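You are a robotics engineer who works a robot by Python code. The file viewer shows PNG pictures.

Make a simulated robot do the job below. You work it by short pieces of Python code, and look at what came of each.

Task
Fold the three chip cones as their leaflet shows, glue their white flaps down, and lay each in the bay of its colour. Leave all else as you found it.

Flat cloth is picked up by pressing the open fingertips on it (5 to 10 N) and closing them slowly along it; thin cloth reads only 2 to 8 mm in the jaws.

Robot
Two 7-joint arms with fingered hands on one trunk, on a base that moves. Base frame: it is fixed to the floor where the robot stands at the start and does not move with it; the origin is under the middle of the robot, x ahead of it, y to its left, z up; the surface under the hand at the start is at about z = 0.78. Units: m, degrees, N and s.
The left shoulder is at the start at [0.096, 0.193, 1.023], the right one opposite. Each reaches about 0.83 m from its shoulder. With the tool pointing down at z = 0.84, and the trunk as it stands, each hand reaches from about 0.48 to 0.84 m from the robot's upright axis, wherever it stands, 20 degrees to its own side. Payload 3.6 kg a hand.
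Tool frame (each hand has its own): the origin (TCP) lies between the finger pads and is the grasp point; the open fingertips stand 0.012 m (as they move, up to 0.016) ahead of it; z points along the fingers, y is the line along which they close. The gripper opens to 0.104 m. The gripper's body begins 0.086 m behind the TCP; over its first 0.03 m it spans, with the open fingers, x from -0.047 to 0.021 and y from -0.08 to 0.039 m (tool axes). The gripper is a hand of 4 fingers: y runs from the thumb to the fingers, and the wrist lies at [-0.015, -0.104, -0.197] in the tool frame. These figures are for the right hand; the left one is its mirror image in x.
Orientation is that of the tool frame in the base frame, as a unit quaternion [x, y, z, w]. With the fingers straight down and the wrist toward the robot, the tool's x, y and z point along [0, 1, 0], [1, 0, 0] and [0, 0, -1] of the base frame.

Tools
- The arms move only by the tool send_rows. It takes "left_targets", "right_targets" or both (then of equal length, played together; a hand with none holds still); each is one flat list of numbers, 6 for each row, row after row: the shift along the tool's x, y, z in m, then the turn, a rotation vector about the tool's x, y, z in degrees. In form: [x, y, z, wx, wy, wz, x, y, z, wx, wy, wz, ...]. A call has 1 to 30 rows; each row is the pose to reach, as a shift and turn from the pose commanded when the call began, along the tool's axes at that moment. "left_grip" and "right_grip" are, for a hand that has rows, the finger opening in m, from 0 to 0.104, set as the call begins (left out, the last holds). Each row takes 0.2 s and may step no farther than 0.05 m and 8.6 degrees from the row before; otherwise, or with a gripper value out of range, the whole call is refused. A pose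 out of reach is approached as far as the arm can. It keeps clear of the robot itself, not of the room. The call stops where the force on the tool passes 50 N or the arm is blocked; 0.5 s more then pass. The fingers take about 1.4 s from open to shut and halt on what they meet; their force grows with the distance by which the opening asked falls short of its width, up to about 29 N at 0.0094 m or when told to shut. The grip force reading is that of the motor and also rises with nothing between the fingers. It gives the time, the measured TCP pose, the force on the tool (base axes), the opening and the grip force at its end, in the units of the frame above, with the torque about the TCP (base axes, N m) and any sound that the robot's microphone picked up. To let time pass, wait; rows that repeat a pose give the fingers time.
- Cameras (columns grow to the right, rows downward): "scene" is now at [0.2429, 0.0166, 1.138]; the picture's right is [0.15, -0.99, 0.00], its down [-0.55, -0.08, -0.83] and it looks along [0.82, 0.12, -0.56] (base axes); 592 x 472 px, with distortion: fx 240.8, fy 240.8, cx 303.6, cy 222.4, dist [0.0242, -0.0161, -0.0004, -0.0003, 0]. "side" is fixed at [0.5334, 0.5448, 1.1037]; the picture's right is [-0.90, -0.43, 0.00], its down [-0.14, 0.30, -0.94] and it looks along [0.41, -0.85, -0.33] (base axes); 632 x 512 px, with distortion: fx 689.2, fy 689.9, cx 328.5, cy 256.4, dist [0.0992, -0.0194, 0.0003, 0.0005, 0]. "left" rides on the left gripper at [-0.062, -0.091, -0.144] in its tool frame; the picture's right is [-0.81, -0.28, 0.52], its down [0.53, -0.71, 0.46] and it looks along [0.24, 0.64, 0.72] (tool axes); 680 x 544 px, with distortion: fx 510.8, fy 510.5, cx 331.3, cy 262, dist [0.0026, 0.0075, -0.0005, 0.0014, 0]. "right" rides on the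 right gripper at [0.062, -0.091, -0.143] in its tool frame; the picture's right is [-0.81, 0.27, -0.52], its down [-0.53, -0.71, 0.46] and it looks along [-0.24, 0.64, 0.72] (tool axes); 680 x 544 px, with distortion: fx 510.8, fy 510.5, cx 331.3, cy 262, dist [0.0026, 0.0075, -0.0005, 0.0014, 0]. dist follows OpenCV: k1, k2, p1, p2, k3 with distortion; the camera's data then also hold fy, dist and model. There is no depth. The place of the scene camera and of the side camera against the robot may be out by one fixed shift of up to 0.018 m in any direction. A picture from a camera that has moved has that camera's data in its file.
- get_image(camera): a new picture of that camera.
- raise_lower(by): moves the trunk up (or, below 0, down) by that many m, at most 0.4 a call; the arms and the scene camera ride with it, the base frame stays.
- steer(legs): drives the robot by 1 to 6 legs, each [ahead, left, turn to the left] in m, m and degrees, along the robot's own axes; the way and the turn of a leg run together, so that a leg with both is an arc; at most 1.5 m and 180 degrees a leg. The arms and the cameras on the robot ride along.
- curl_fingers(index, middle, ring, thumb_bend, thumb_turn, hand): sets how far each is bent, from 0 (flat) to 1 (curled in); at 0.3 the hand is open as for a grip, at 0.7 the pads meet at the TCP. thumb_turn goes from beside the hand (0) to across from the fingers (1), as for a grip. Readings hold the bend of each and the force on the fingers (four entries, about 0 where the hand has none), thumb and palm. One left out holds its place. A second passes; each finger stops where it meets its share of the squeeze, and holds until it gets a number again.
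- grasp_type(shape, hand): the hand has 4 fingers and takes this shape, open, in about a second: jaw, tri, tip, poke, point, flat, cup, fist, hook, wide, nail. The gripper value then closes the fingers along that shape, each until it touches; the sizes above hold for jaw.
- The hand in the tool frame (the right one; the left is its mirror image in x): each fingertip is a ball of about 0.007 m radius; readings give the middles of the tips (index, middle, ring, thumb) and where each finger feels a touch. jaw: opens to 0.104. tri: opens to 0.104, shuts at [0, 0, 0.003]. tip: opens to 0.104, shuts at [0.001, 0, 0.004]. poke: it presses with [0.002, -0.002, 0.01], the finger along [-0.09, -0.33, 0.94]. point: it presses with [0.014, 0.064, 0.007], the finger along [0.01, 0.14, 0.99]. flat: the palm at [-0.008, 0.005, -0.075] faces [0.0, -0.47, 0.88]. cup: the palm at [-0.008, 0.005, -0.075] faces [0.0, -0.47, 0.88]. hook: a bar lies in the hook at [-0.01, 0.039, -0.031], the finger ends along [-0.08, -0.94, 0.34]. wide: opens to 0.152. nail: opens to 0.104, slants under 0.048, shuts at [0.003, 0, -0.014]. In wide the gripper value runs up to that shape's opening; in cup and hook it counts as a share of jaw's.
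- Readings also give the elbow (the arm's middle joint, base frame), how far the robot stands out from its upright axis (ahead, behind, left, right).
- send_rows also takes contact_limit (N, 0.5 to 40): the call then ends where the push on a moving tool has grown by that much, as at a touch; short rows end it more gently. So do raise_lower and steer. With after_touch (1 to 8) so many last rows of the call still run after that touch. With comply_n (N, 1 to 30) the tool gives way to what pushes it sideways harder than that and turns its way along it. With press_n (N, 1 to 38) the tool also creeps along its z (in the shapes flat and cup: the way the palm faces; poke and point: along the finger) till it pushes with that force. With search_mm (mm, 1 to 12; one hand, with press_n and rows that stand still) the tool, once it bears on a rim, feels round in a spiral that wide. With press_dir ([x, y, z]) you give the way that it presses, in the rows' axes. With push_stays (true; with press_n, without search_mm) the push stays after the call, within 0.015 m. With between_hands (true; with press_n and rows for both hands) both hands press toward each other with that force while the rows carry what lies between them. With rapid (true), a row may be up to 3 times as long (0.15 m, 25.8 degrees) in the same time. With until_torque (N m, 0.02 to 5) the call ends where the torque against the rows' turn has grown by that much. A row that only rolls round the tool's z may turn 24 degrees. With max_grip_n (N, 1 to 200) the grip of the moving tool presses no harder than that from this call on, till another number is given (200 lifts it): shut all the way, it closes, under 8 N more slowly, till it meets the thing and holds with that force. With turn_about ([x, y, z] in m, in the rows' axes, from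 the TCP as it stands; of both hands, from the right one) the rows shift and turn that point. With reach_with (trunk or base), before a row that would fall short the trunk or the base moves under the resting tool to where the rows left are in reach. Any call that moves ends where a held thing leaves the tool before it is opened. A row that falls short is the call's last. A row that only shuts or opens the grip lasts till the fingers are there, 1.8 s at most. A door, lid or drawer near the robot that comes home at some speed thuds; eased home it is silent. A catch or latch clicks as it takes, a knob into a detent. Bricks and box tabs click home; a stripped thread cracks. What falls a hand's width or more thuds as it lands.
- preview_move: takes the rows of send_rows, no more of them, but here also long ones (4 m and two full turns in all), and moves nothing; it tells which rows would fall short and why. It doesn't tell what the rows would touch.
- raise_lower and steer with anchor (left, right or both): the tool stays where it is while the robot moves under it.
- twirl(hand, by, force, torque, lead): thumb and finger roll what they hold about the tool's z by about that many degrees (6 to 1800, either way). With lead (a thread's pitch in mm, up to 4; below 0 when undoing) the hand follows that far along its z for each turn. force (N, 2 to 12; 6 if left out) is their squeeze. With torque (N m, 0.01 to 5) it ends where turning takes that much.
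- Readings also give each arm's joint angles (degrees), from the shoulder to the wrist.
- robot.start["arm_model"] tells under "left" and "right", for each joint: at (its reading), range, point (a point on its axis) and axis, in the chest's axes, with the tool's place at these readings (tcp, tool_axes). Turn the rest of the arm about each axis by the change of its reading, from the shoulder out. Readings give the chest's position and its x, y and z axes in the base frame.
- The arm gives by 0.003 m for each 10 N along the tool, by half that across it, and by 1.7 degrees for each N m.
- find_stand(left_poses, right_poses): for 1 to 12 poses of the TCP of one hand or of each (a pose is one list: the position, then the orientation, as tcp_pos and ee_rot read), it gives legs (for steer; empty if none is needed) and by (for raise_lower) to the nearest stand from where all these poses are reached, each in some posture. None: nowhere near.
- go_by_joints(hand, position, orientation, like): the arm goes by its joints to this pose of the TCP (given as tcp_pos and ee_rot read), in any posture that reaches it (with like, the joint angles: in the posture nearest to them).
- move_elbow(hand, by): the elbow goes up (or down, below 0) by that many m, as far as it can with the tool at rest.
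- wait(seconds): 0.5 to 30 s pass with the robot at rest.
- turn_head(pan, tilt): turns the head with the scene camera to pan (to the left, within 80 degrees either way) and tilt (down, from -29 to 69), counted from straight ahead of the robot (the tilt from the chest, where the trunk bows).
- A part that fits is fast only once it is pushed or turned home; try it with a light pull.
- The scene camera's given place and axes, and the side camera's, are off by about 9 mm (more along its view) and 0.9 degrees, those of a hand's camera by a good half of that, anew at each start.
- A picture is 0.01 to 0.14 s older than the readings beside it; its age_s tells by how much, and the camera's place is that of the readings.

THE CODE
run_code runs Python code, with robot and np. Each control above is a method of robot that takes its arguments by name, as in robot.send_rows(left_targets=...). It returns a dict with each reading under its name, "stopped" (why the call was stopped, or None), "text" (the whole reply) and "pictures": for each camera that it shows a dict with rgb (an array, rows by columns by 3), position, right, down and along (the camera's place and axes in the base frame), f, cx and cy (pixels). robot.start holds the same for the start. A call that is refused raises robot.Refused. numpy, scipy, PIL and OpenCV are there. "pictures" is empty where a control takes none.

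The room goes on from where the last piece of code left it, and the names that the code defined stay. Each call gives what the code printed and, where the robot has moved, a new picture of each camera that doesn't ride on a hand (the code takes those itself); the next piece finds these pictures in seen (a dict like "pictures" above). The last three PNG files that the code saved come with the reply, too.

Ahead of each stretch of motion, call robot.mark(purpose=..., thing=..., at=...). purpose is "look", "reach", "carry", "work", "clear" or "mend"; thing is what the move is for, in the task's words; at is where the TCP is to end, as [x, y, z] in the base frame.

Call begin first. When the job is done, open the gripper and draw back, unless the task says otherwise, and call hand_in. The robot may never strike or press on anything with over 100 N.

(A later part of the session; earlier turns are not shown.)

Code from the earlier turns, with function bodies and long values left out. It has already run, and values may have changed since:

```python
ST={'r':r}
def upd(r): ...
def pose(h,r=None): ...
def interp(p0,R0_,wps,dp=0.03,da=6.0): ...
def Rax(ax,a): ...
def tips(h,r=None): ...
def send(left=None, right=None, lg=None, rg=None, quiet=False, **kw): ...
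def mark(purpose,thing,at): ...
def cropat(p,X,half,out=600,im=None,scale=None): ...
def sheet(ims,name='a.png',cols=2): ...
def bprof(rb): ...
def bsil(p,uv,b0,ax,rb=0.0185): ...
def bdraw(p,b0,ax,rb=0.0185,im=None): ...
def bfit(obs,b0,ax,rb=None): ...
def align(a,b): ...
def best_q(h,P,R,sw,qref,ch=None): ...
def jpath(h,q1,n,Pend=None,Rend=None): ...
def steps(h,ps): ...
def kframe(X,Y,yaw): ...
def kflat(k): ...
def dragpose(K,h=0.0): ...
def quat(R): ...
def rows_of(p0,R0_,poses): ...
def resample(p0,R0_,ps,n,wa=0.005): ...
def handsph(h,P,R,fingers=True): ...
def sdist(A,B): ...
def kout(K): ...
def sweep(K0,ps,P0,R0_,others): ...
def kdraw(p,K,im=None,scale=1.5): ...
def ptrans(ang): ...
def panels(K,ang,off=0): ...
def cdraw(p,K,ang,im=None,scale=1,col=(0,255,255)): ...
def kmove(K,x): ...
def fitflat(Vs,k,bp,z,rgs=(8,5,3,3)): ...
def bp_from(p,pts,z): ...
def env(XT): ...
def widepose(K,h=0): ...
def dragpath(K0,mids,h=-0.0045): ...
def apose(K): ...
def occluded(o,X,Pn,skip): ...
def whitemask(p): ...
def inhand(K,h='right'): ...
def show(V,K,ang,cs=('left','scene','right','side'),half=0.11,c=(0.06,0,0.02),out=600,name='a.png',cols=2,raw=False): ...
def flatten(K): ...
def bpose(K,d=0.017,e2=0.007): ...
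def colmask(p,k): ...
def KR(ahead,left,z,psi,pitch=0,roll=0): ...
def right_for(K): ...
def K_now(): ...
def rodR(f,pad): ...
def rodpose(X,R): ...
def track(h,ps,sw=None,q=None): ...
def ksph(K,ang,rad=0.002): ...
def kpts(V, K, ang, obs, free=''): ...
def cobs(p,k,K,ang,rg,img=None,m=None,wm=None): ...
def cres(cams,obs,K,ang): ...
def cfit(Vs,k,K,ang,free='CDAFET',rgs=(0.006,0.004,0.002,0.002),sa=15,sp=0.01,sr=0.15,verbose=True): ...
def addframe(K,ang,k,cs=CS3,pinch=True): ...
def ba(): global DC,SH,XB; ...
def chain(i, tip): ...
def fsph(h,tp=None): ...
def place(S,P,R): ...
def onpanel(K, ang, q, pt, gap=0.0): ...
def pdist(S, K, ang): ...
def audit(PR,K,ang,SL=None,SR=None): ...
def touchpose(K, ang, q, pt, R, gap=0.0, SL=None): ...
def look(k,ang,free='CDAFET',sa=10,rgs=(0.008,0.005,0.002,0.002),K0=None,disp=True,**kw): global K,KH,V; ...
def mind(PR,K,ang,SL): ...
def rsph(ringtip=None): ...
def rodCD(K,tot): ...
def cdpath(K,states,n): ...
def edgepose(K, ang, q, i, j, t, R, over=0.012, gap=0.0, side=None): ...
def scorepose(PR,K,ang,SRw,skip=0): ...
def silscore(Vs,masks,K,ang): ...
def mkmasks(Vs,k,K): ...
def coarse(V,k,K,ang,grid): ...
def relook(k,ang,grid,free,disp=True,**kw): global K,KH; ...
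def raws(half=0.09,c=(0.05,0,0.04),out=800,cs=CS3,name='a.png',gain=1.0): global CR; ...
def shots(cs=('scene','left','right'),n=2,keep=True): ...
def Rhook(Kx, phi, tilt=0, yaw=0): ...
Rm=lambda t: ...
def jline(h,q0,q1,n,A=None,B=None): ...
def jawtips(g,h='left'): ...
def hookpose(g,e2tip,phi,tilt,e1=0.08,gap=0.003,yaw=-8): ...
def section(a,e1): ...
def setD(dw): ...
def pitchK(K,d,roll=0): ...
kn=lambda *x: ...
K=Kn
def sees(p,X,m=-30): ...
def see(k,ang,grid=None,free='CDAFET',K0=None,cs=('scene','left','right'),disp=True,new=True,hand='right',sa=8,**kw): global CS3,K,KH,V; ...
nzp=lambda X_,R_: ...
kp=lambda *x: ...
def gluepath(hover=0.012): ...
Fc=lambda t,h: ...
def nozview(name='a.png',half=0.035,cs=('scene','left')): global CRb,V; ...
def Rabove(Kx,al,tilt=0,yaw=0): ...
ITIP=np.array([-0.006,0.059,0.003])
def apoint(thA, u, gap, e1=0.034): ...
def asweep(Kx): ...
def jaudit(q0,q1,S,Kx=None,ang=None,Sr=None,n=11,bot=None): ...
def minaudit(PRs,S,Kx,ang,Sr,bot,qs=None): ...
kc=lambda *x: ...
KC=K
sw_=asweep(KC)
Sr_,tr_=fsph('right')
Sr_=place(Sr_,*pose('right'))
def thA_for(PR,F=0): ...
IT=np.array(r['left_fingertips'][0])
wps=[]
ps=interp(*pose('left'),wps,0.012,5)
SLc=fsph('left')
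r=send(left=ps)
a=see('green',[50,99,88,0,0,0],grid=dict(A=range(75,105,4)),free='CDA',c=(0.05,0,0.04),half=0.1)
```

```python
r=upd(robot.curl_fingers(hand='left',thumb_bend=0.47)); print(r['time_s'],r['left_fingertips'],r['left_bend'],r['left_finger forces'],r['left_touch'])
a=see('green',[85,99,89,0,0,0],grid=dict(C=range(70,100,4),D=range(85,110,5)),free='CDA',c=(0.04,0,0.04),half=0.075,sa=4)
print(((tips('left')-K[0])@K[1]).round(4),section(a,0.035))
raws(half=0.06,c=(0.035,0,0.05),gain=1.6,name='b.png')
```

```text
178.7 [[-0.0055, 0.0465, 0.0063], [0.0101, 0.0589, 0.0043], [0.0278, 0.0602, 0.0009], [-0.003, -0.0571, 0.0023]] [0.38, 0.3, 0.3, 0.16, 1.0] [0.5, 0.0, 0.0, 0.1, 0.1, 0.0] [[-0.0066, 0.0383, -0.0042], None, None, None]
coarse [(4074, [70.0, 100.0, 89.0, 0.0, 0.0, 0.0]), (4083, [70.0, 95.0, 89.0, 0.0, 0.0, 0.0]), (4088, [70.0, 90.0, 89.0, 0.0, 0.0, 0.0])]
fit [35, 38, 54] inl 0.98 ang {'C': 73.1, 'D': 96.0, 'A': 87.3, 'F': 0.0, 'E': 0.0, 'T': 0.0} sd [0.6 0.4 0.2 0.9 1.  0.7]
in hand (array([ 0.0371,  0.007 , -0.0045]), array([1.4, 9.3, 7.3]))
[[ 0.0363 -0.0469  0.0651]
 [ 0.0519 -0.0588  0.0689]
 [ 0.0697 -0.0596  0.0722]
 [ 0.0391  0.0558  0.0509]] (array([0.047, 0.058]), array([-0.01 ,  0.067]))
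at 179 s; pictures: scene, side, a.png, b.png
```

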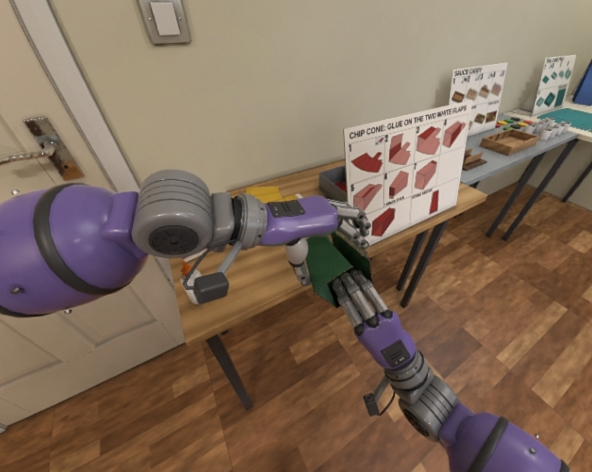

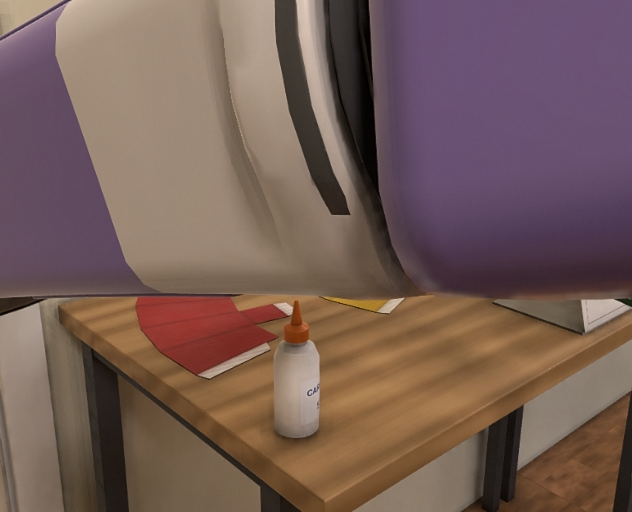

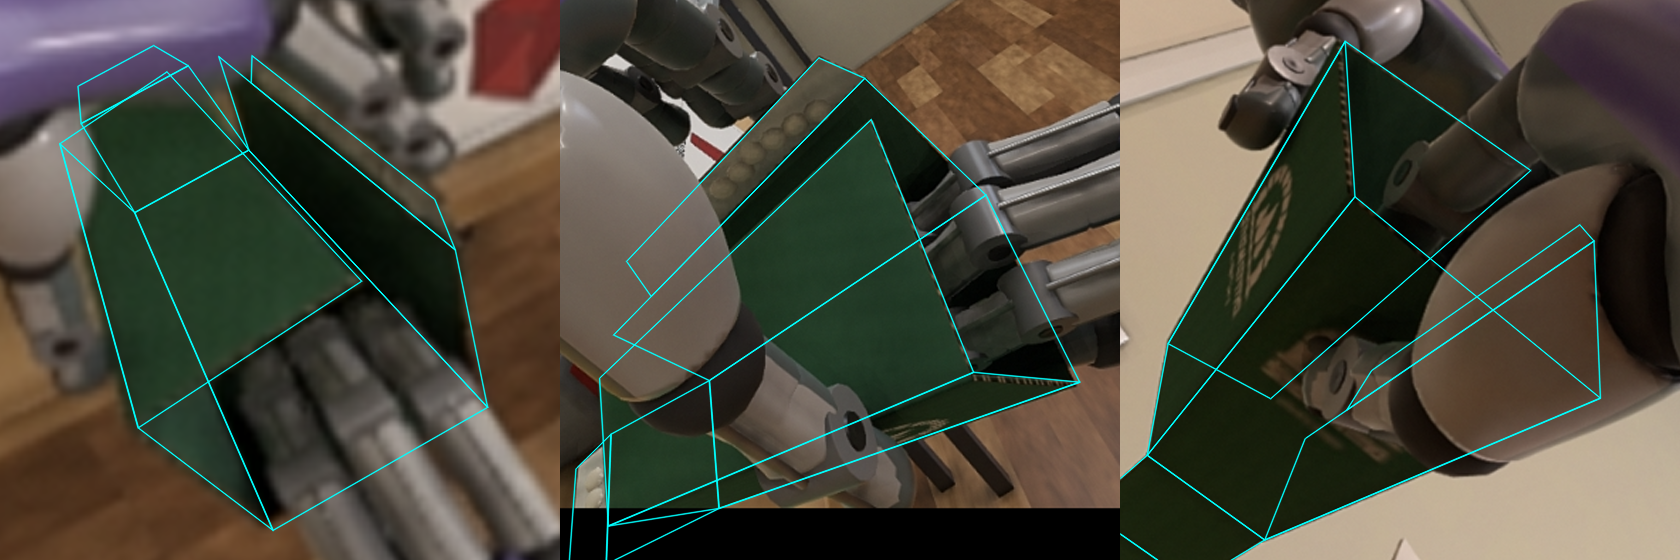

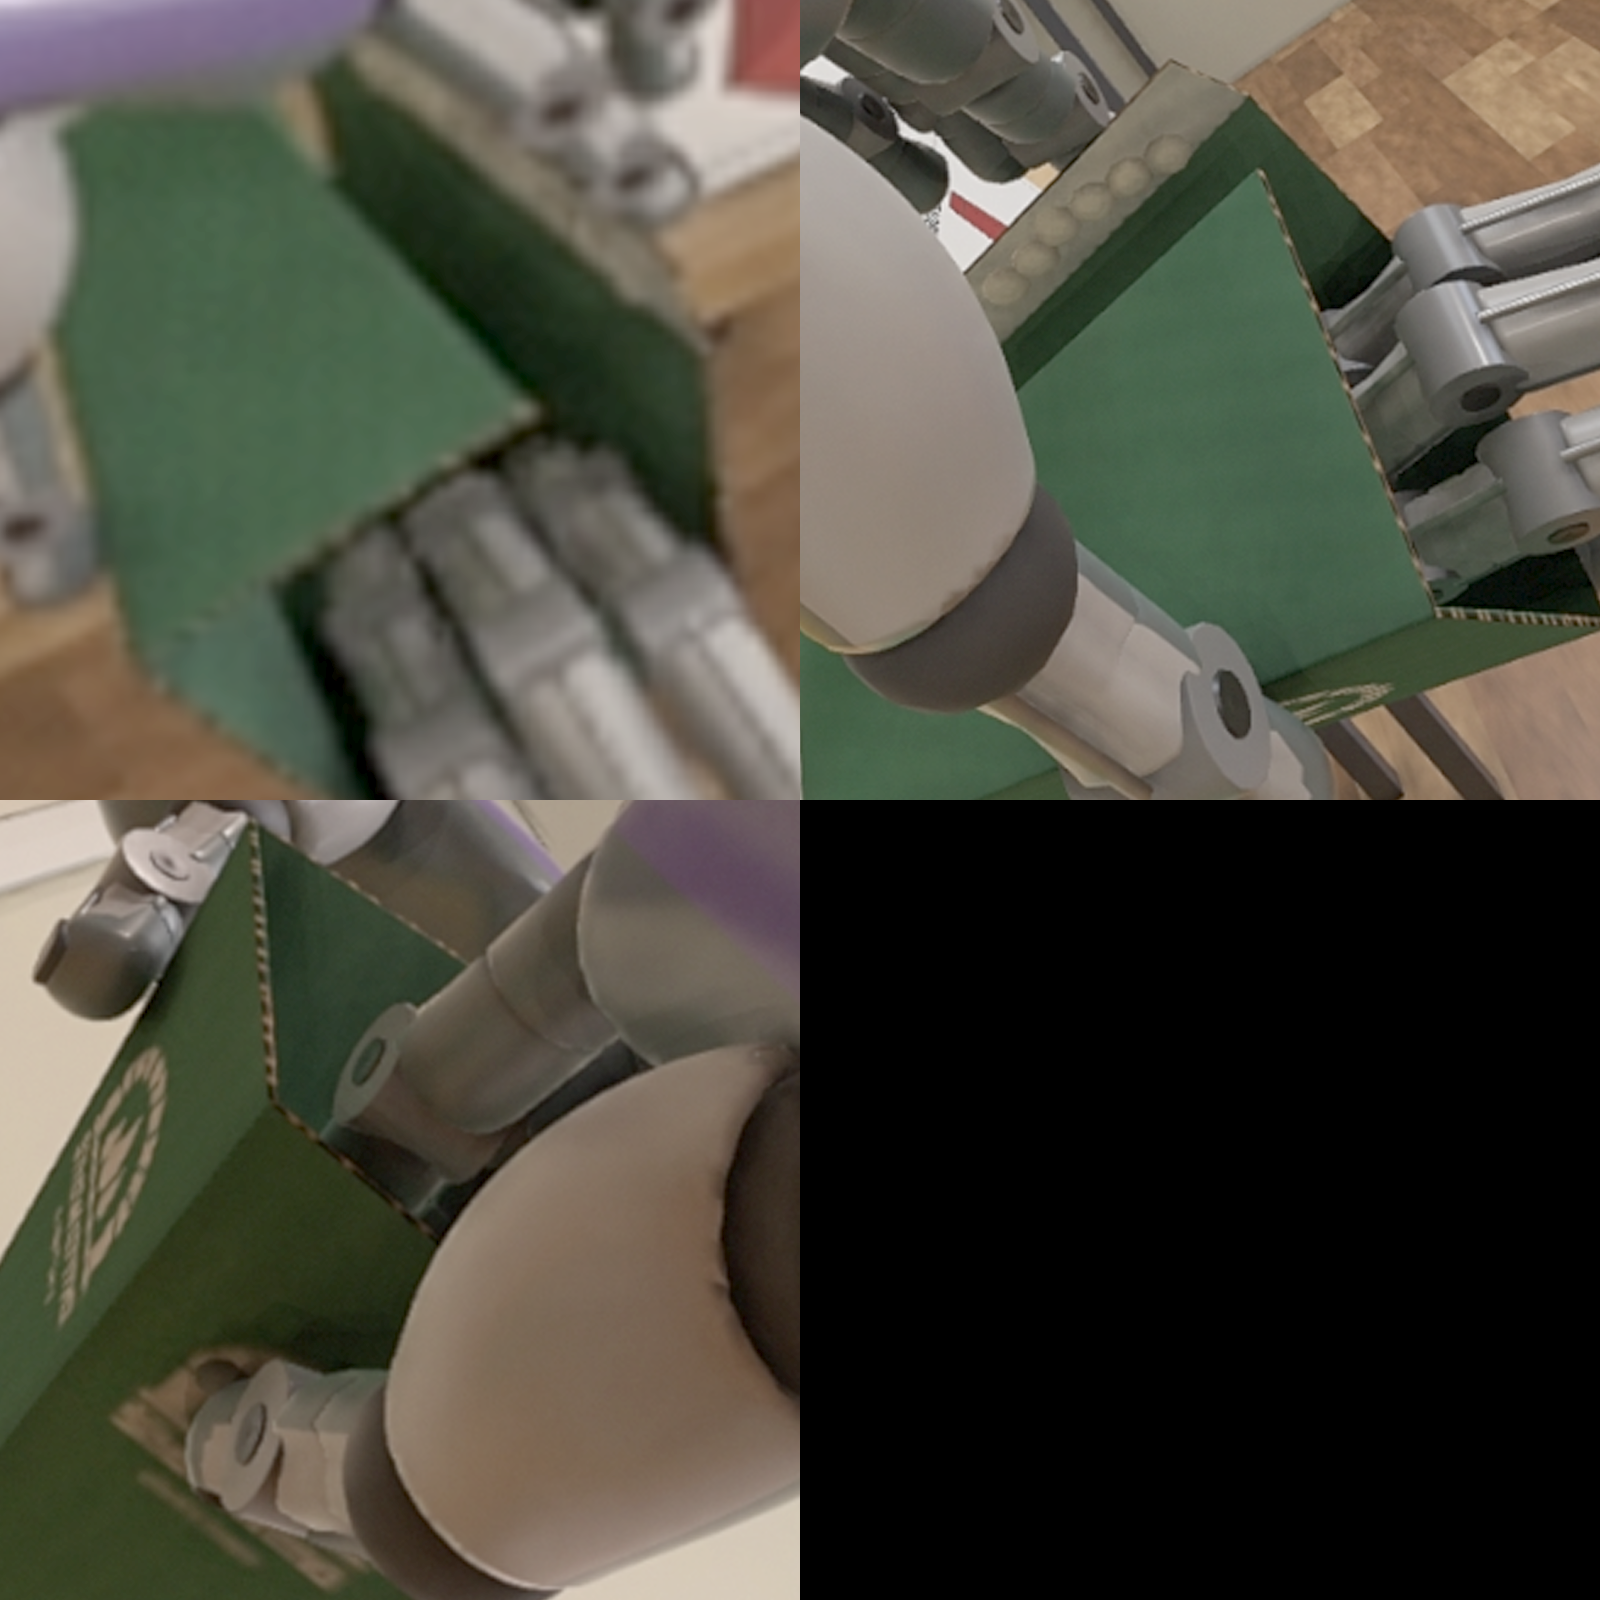

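```python
r=upd(robot.curl_fingers(hand='left',thumb_bend=0.5)); print(r['time_s'],r['left_fingertips'],r['left_bend'],r['left_finger forces'],r['left_touch'],r['left_grasp_force']); print([l for l in r['text'].split('\n') if not l.startswith(('left_','right_'))])
a=see('green',[85,97,88,0,0,0],grid=dict(C=range(70,100,4),D=range(85,110,5)),free='CDA',c=(0.04,0,0.04),half=0.075,sa=4)
print(((tips('left')-K[0])@K[1]).round(4),section(a,0.035))
```

```text
180.2 [[-0.0055, 0.0465, 0.0063], [0.0101, 0.0589, 0.0043], [0.0278, 0.0602, 0.0009], [-0.0048, -0.0353, 0.0024]] [0.38, 0.3, 0.3, 0.5, 0.97] [0.3, 0.0, 0.0, 0.0, 0.3, 0.1] [[-0.0069, 0.0386, -0.004], None, None, None] 0.6
['time_s: 180.2', 'trunk travel left (down, up): [-0.362, 0.175]', 'robot x, y, heading: [0.2874, 0.3851, -56.1]', 'stands out: [0.539, 0.27, 0.477, 0.43]', 'chest position: [0.316, 0.3369, 1.1386]', 'chest axes: [[0.479, -0.7119, -0.5136], [0.8297, 0.5582, 0.0], [0.2867, -0.4261, 0.8581]]', 'head pan, tilt: [4.9, 39.9]']
coarse [(2900, [94.0, 95.0, 88.0, 0.0, 0.0, 0.0]), (2903, [94.0, 100.0, 88.0, 0.0, 0.0, 0.0]), (2907, [94.0, 105.0, 88.0, 0.0, 0.0, 0.0])]
fit [20, 41, 48] inl 0.95 ang {'C': 93.0, 'D': 97.9, 'A': 88.1, 'F': 0.0, 'E': 0.0, 'T': 0.0} sd [0.6 0.4 0.2 0.8 1.4 0.7]
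in hand (array([ 0.0369,  0.0065, -0.0049]), array([1.2, 9.5, 8.3]))
[[ 0.0362 -0.0459  0.0655]
 [ 0.0518 -0.0577  0.0696]
 [ 0.0696 -0.0584  0.0729]
 [ 0.0368  0.0351  0.0537]] (array([0.026, 0.06 ]), array([-0.029,  0.048]))
at 180 s; pictures: scene, side, a.png
```

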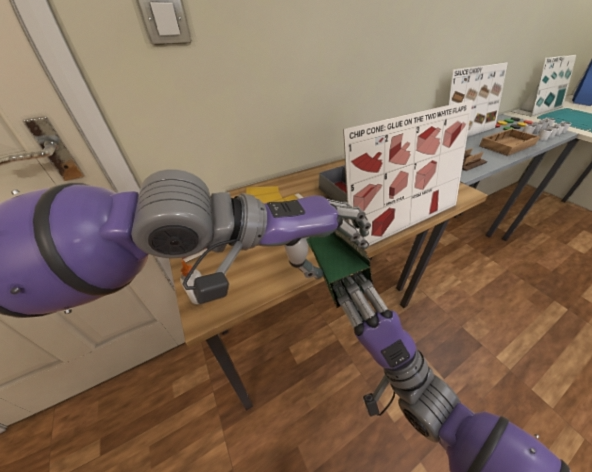

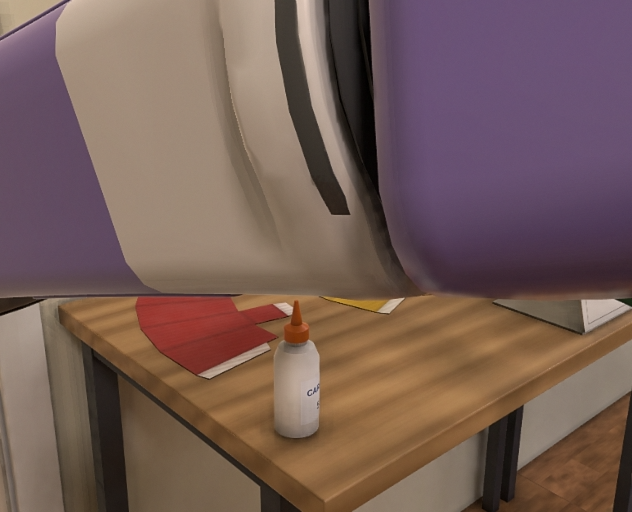

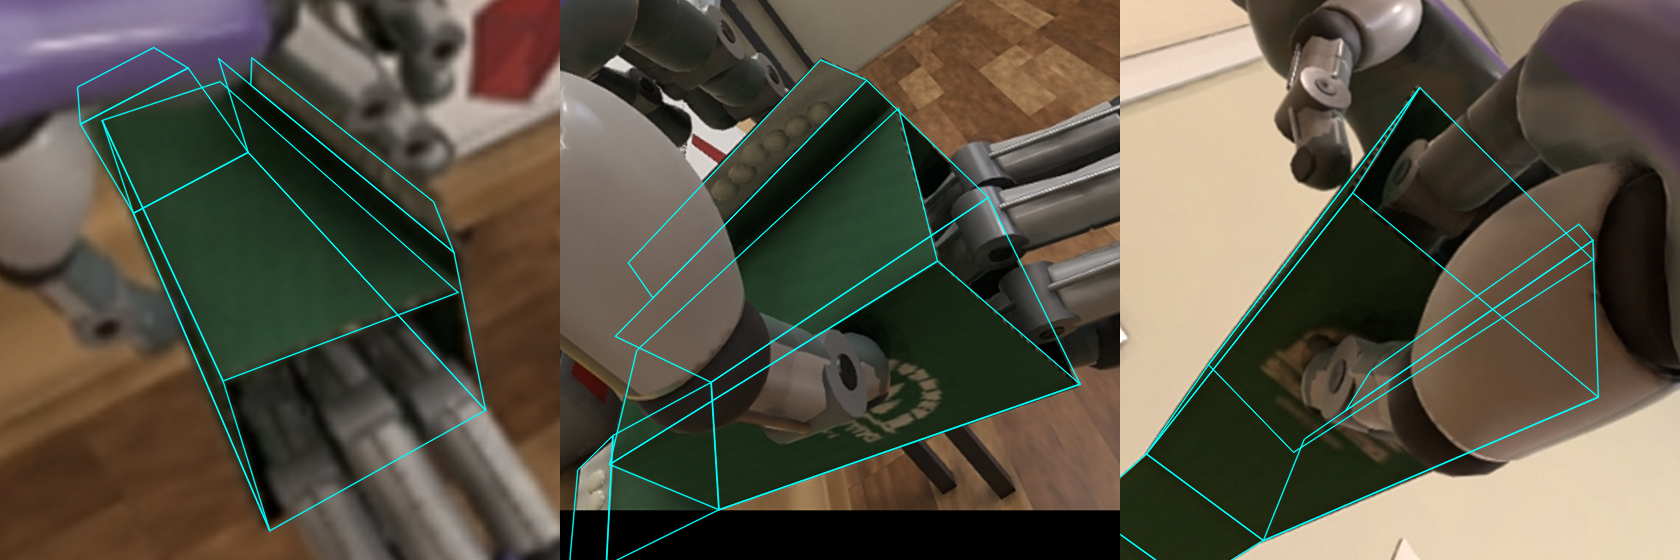

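```python
mark('work','green chip cone',pose('right')[0])
r=upd(robot.curl_fingers(hand='right',ring=0.35)); print(r['time_s'],r['right_fingertips'],r['right_bend'],r['right_finger forces'],r['right_touch'],r['right_grasp_force'],r['left_finger forces'])
a=see('green',[93,90,88,0,0,0],grid=dict(C=range(85,100,4),D=range(75,105,4)),free='CDA',c=(0.04,0,0.04),half=0.075,sa=4)
print(((tips('left')-K[0])@K[1]).round(4),((tips('right')-K[0])@K[1]).round(4),section(a,0.035))
raws(half=0.06,c=(0.035,0,0.05),gain=1.6,name='b.png')
```

```text
181.2 [[0.0064, 0.0096, 0.0038], [-0.0117, 0.0077, 0.0031], [-0.0264, 0.0429, 0.003], [0.0, -0.0021, 0.0007]] [0.69, 0.7, 0.42, 0.72, 1.0] [10.1, 5.5, 0.0, 0.0, 16.0, 0.0] [[0.0069, 0.005, 0.0029], [-0.0105, 0.0032, 0.0026], None, [-0.0002, 0.0024, 0.0014]] 16.3 [0.4, 0.0, 0.0, 0.0, 0.2, 0.0]
coarse [(3061, [97.0, 99.0, 88.0, 0.0, 0.0, 0.0]), (3065, [97.0, 95.0, 88.0, 0.0, 0.0, 0.0]), (3068, [97.0, 103.0, 88.0, 0.0, 0.0, 0.0])]
fit [19, 40, 48] inl 0.96 ang {'C': 95.1, 'D': 97.8, 'A': 86.3, 'F': 0.0, 'E': 0.0, 'T': 0.0} sd [0.6 0.4 0.2 0.8 1.3 0.8]
in hand (array([ 0.0373,  0.0068, -0.0055]), array([1.3, 9.6, 6.3]))
[[ 0.0365 -0.0482  0.0632]
 [ 0.0522 -0.0602  0.0669]
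 [ 0.0699 -0.0609  0.0702]
 [ 0.0372  0.0332  0.0543]] [[ 0.0396  0.0142  0.0039]
 [ 0.0388 -0.004   0.0039]
 [ 0.0325 -0.0148  0.0399]
 [ 0.0384  0.0066 -0.0074]] (array([0.024, 0.06 ]), array([-0.031,  0.046]))
at 181 s; pictures: scene, side, a.png, b.png
```

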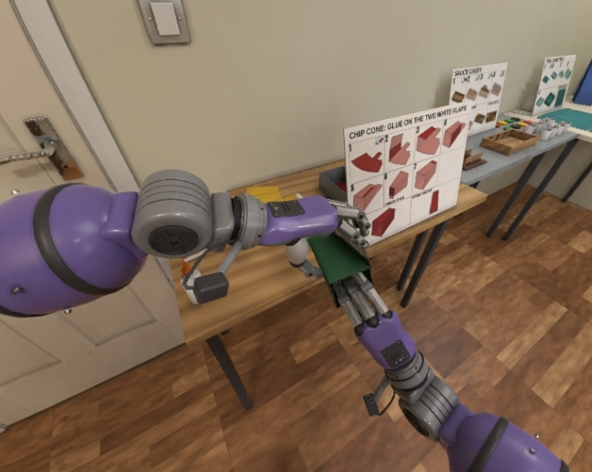

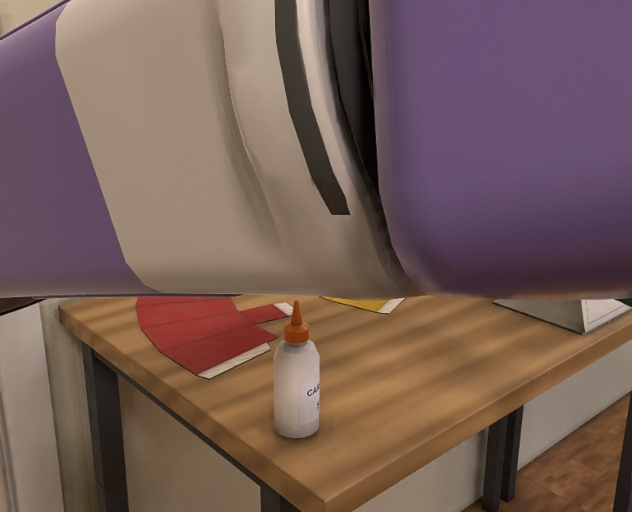

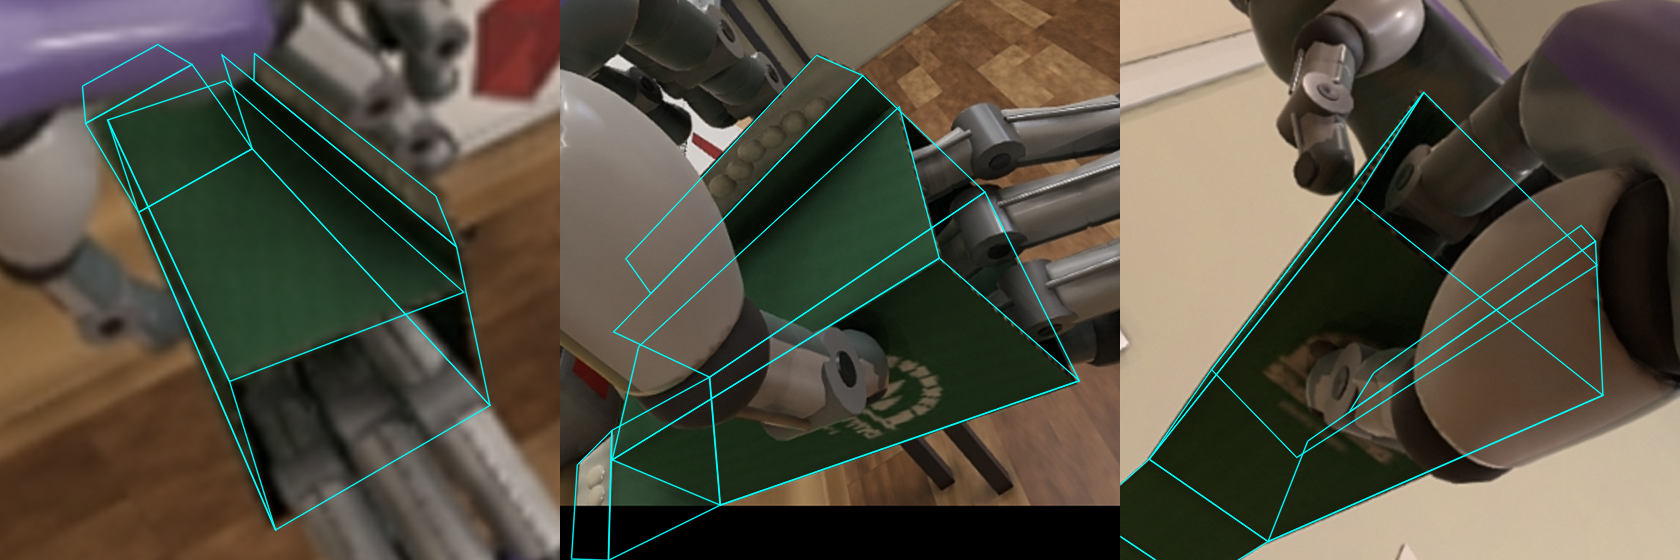

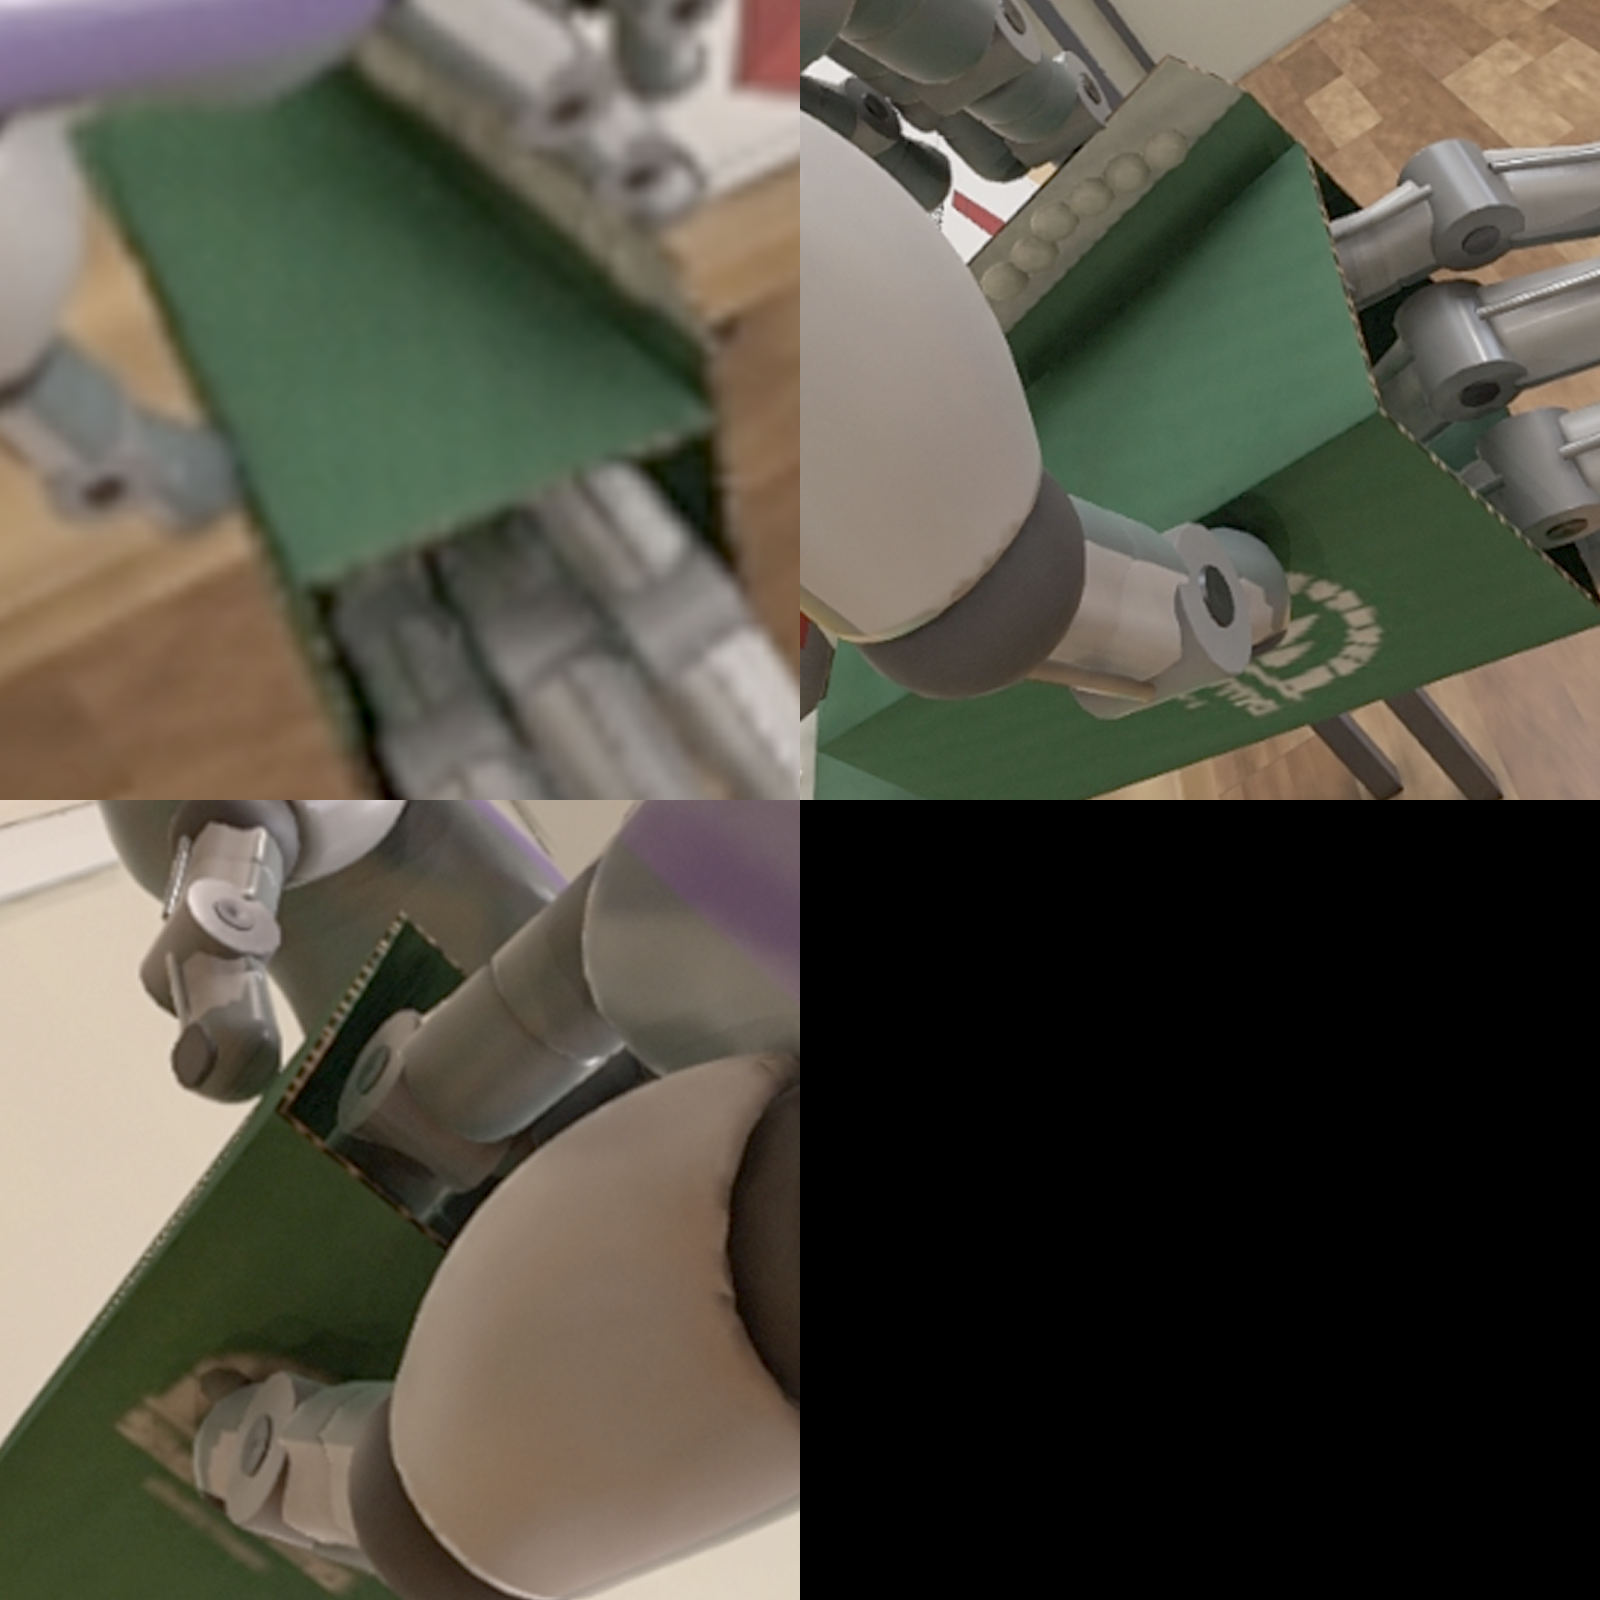

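```python
r=upd(robot.curl_fingers(hand='right',ring=0.33)); print(r['time_s'],r['right_fingertips'],r['right_bend'],r['right_finger forces'],r['right_touch'])
P,R=pose('left'); th=tips('left')[3]; M=K[1]@Rax([1,0,0],-8)@K[1].T
PR=(th+M@(P-th)+K[1]@np.array([0,0.0025,-0.002]),M@R); print(((PR[0]+np.array(ST['r']['left_fingertips'])@PR[1].T-K[0])@K[1]).round(4))
mark('work','long white flap',PR[0])
r=send(left=interp(P,R,[PR],0.005,3)); print(r['left_fingertips'],r['left_touch'],r['right_fingertips'],r['right_finger forces'])
a=see('green',[91,90,89,0,0,0],grid=dict(C=range(85,100,4),D=range(75,105,4)),free='CDA',c=(0.04,0,0.04),half=0.075,sa=4)
print(((tips('left')-K[0])@K[1]).round(4),((tips('right')-K[0])@K[1]).round(4),section(a,0.035))
raws(half=0.06,c=(0.035,0,0.05),gain=1.6,name='b.png',cs=('scene','left'))
```

```text
182.1 [[0.0064, 0.0096, 0.0038], [-0.0117, 0.0077, 0.0031], [-0.0282, 0.056, -0.0001], [0.0, -0.0021, 0.0007]] [0.69, 0.7, 0.33, 0.74, 1.0] [10.0, 5.2, 0.1, 0.1, 15.5, 0.1] [[0.0067, 0.0042, 0.0031], [-0.0095, 0.0034, 0.0036], None, [0.0006, 0.003, 0.0014]]
[[ 0.0365 -0.0437  0.0724]
 [ 0.0522 -0.055   0.0777]
 [ 0.0699 -0.0553  0.0811]
 [ 0.0372  0.0357  0.0523]]
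t 183.1 stopped: None
  left p [0.5345, -0.0194, 0.9655] q [0.922, -0.238, -0.085, 0.292] F [0.0, 0.3, -0.1] open 0.0658 gf 0.4 ff [0.3, 0.0, 0.1, 0.0, 0.4, 0.0] J [90.2, 51.7, -67.1, 124.3, 64.8, -26.4, 10.0] elb [0.7828, 0.401, 1.0288]
  > left joints allow a turn about the tool's z of: [0.0, -140.0]
Traceback (most recent call last):
  File "code125", line 5, in <module>
    r=send(left=interp(P,R,[PR],0.005,3)); print(r['left_fingertips'],r['left_touch'],r['right_fingertips'],r['right_finger forces'])
                                                                      ~^^^^^^^^^^^^^^
KeyError: 'left_touch'
at 183 s; pictures: scene, side
```

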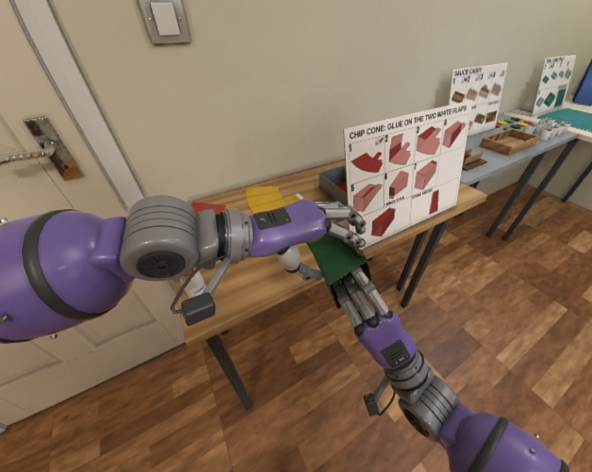

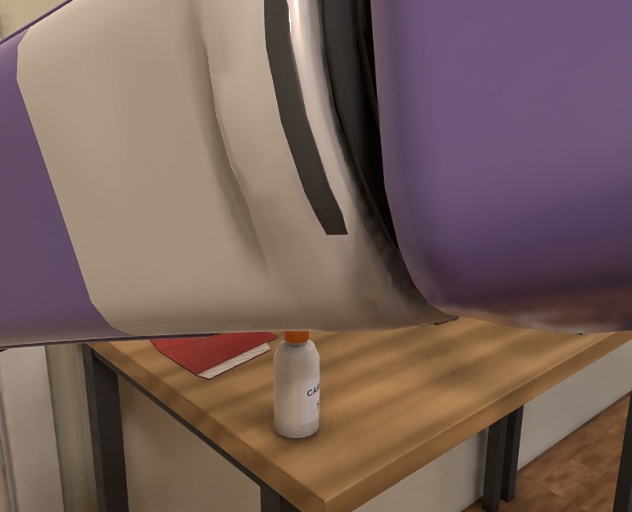

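```python
def fing(r=None):
    r=r or ST['r']
    for h in ('left','right'): print(' ',h,'bend',r[h+'_bend'],'ff',r[h+'_finger forces'],'tips in K',((tips(h)-K[0])@K[1]).round(4).tolist(),'touch',r.get(h+'_touch'))
a=see('green',[91,90,89,0,0,0],grid=dict(C=range(85,100,4),D=range(75,105,4)),free='CDA',c=(0.04,0,0.04),half=0.075,sa=4)
fing(); print(section(a,0.035))
raws(half=0.06,c=(0.035,0,0.05),gain=1.6,name='b.png',cs=('scene','left'))
```

```text
coarse [(3068, [97.0, 87.0, 89.0, 0.0, 0.0, 0.0]), (3069, [97.0, 99.0, 89.0, 0.0, 0.0, 0.0]), (3070, [97.0, 95.0, 89.0, 0.0, 0.0, 0.0])]
fit [15, 34, 37] inl 0.98 ang {'C': 95.0, 'D': 84.7, 'A': 87.5, 'F': 0.0, 'E': 0.0, 'T': 0.0} sd [0.7 0.5 0.3 0.8 1.3 1.7]
in hand (array([ 0.0374,  0.0075, -0.0046]), array([2.6, 9.2, 2. ]))
  left bend [0.38, 0.3, 0.3, 0.5, 0.97] ff [0.3, 0.0, 0.1, 0.0, 0.4, 0.0] tips in K [[0.0342, -0.0479, 0.0703], [0.0496, -0.06, 0.0746], [0.0674, -0.0609, 0.0778], [0.0365, 0.0328, 0.0566]] touch None
  right bend [0.7, 0.69, 0.33, 0.74, 1.0] ff [9.4, 5.9, 0.0, 0.0, 15.3, 0.0] tips in K [[0.0399, 0.0141, 0.0053], [0.0396, -0.0034, 0.0041], [0.0271, -0.0186, 0.0514], [0.0384, 0.0074, -0.0066]] touch [[0.0059, 0.0049, 0.0017], [-0.0112, 0.0035, 0.0031], None, [0.0002, 0.0036, 0.0011]]
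(array([0.024, 0.06 ]), array([-0.033,  0.059]))
at 183 s; pictures: a.png, b.png
```

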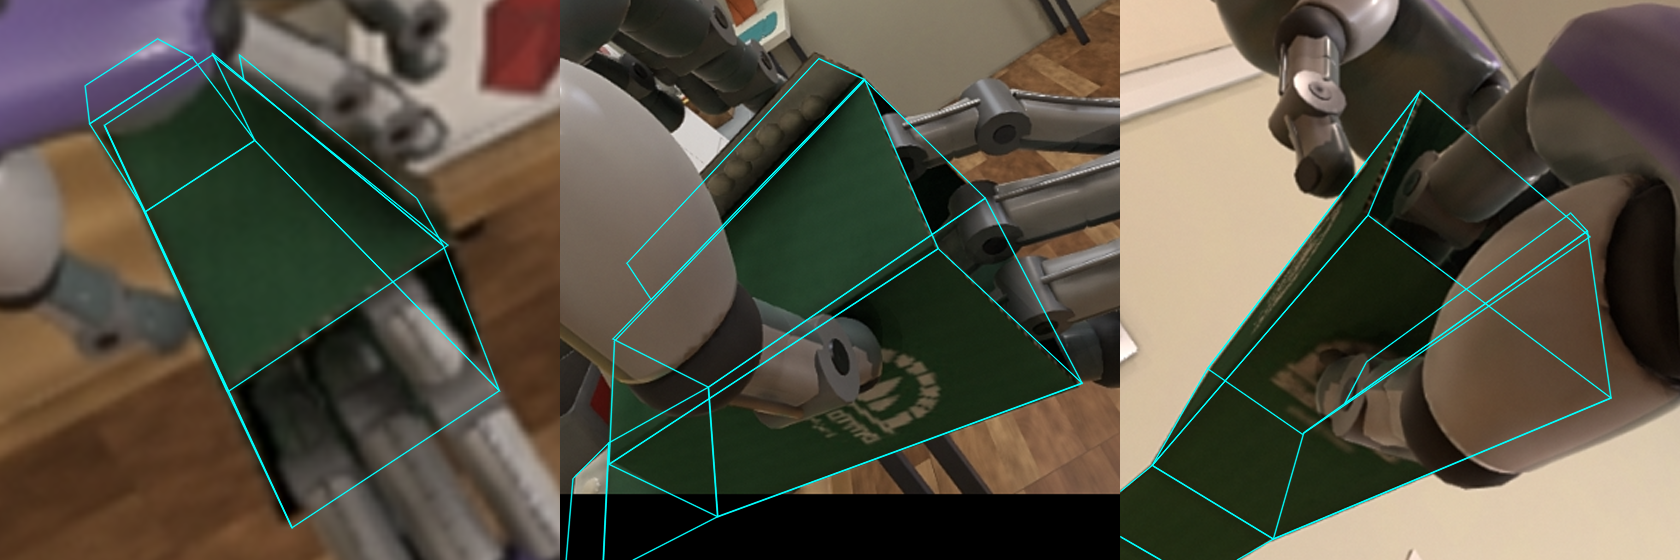

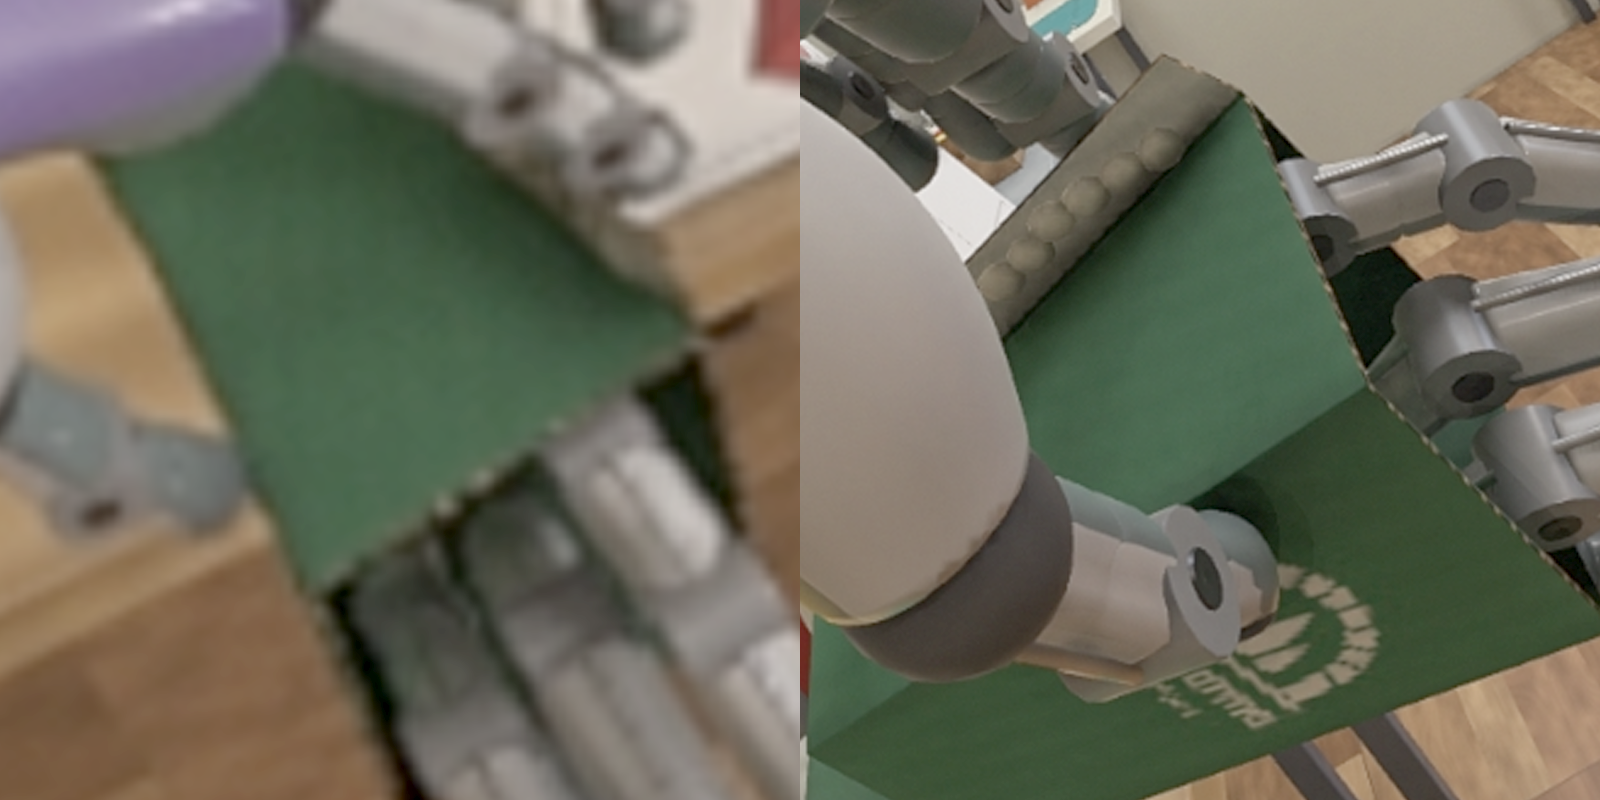

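```python
P,R=pose('left'); th=tips('left')[3]; M=K[1]@Rax([1,0,0],-4)@K[1].T
PR=(th+M@(P-th)+K[1]@np.array([0,0.003,-0.002]),M@R)
mark('work','long white flap',PR[0])
r=send(left=interp(P,R,[PR],0.005,3),quiet=True)
r=upd(robot.curl_fingers(hand='left',index=0.50)); print(r['time_s'])
a=see('green',[92,87,88,45,0,0],grid=dict(F=range(0,100,15)),free='CDAF',c=(0.04,0,0.04),half=0.075,sa=[4,4,4,15,1,1])
fing(); print(section(a,0.035))
raws(half=0.06,c=(0.035,0,0.05),gain=1.6,name='b.png',cs=('scene','left'))
```

```text
185.1
coarse [(2775, [92.0, 87.0, 88.0, 75.0, 0.0, 0.0]), (2775, [92.0, 87.0, 88.0, 90.0, 0.0, 0.0]), (2777, [92.0, 87.0, 88.0, 60.0, 0.0, 0.0])]
fit [19, 37, 38] inl 0.94 ang {'C': 90.9, 'D': 87.0, 'A': 90.4, 'F': 78.8, 'E': 0.0, 'T': 0.0} sd [0.8 0.5 0.3 0.9 1.3 1.6 5.8]
in hand (array([ 0.0374,  0.007 , -0.0027]), array([ 2.6, 10.2,  1.1]))
  left bend [0.44, 0.3, 0.3, 0.5, 0.97] ff [1.2, 0.1, 0.1, 0.0, 1.3, 0.0] tips in K [[0.0337, -0.0389, 0.0736], [0.0492, -0.0575, 0.0792], [0.0669, -0.0582, 0.0828], [0.0368, 0.0338, 0.0549]] touch [[-0.0068, 0.0348, 0.0024], None, None, [-0.0048, -0.0295, 0.0047]]
  right bend [0.7, 0.69, 0.33, 0.74, 1.0] ff [8.9, 6.0, 0.1, 0.2, 15.5, 0.1] tips in K [[0.0398, 0.0134, 0.0073], [0.0396, -0.0044, 0.0065], [0.0262, -0.0201, 0.0527], [0.0385, 0.0069, -0.0047]] touch [[0.005, 0.0049, 0.0019], [-0.0106, 0.0041, 0.0033], None, [-0.001, 0.0031, 0.0021]]
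(array([0.029, 0.06 ]), array([-0.029,  0.061]))
at 186 s; pictures: scene, side, a.png, b.png
```

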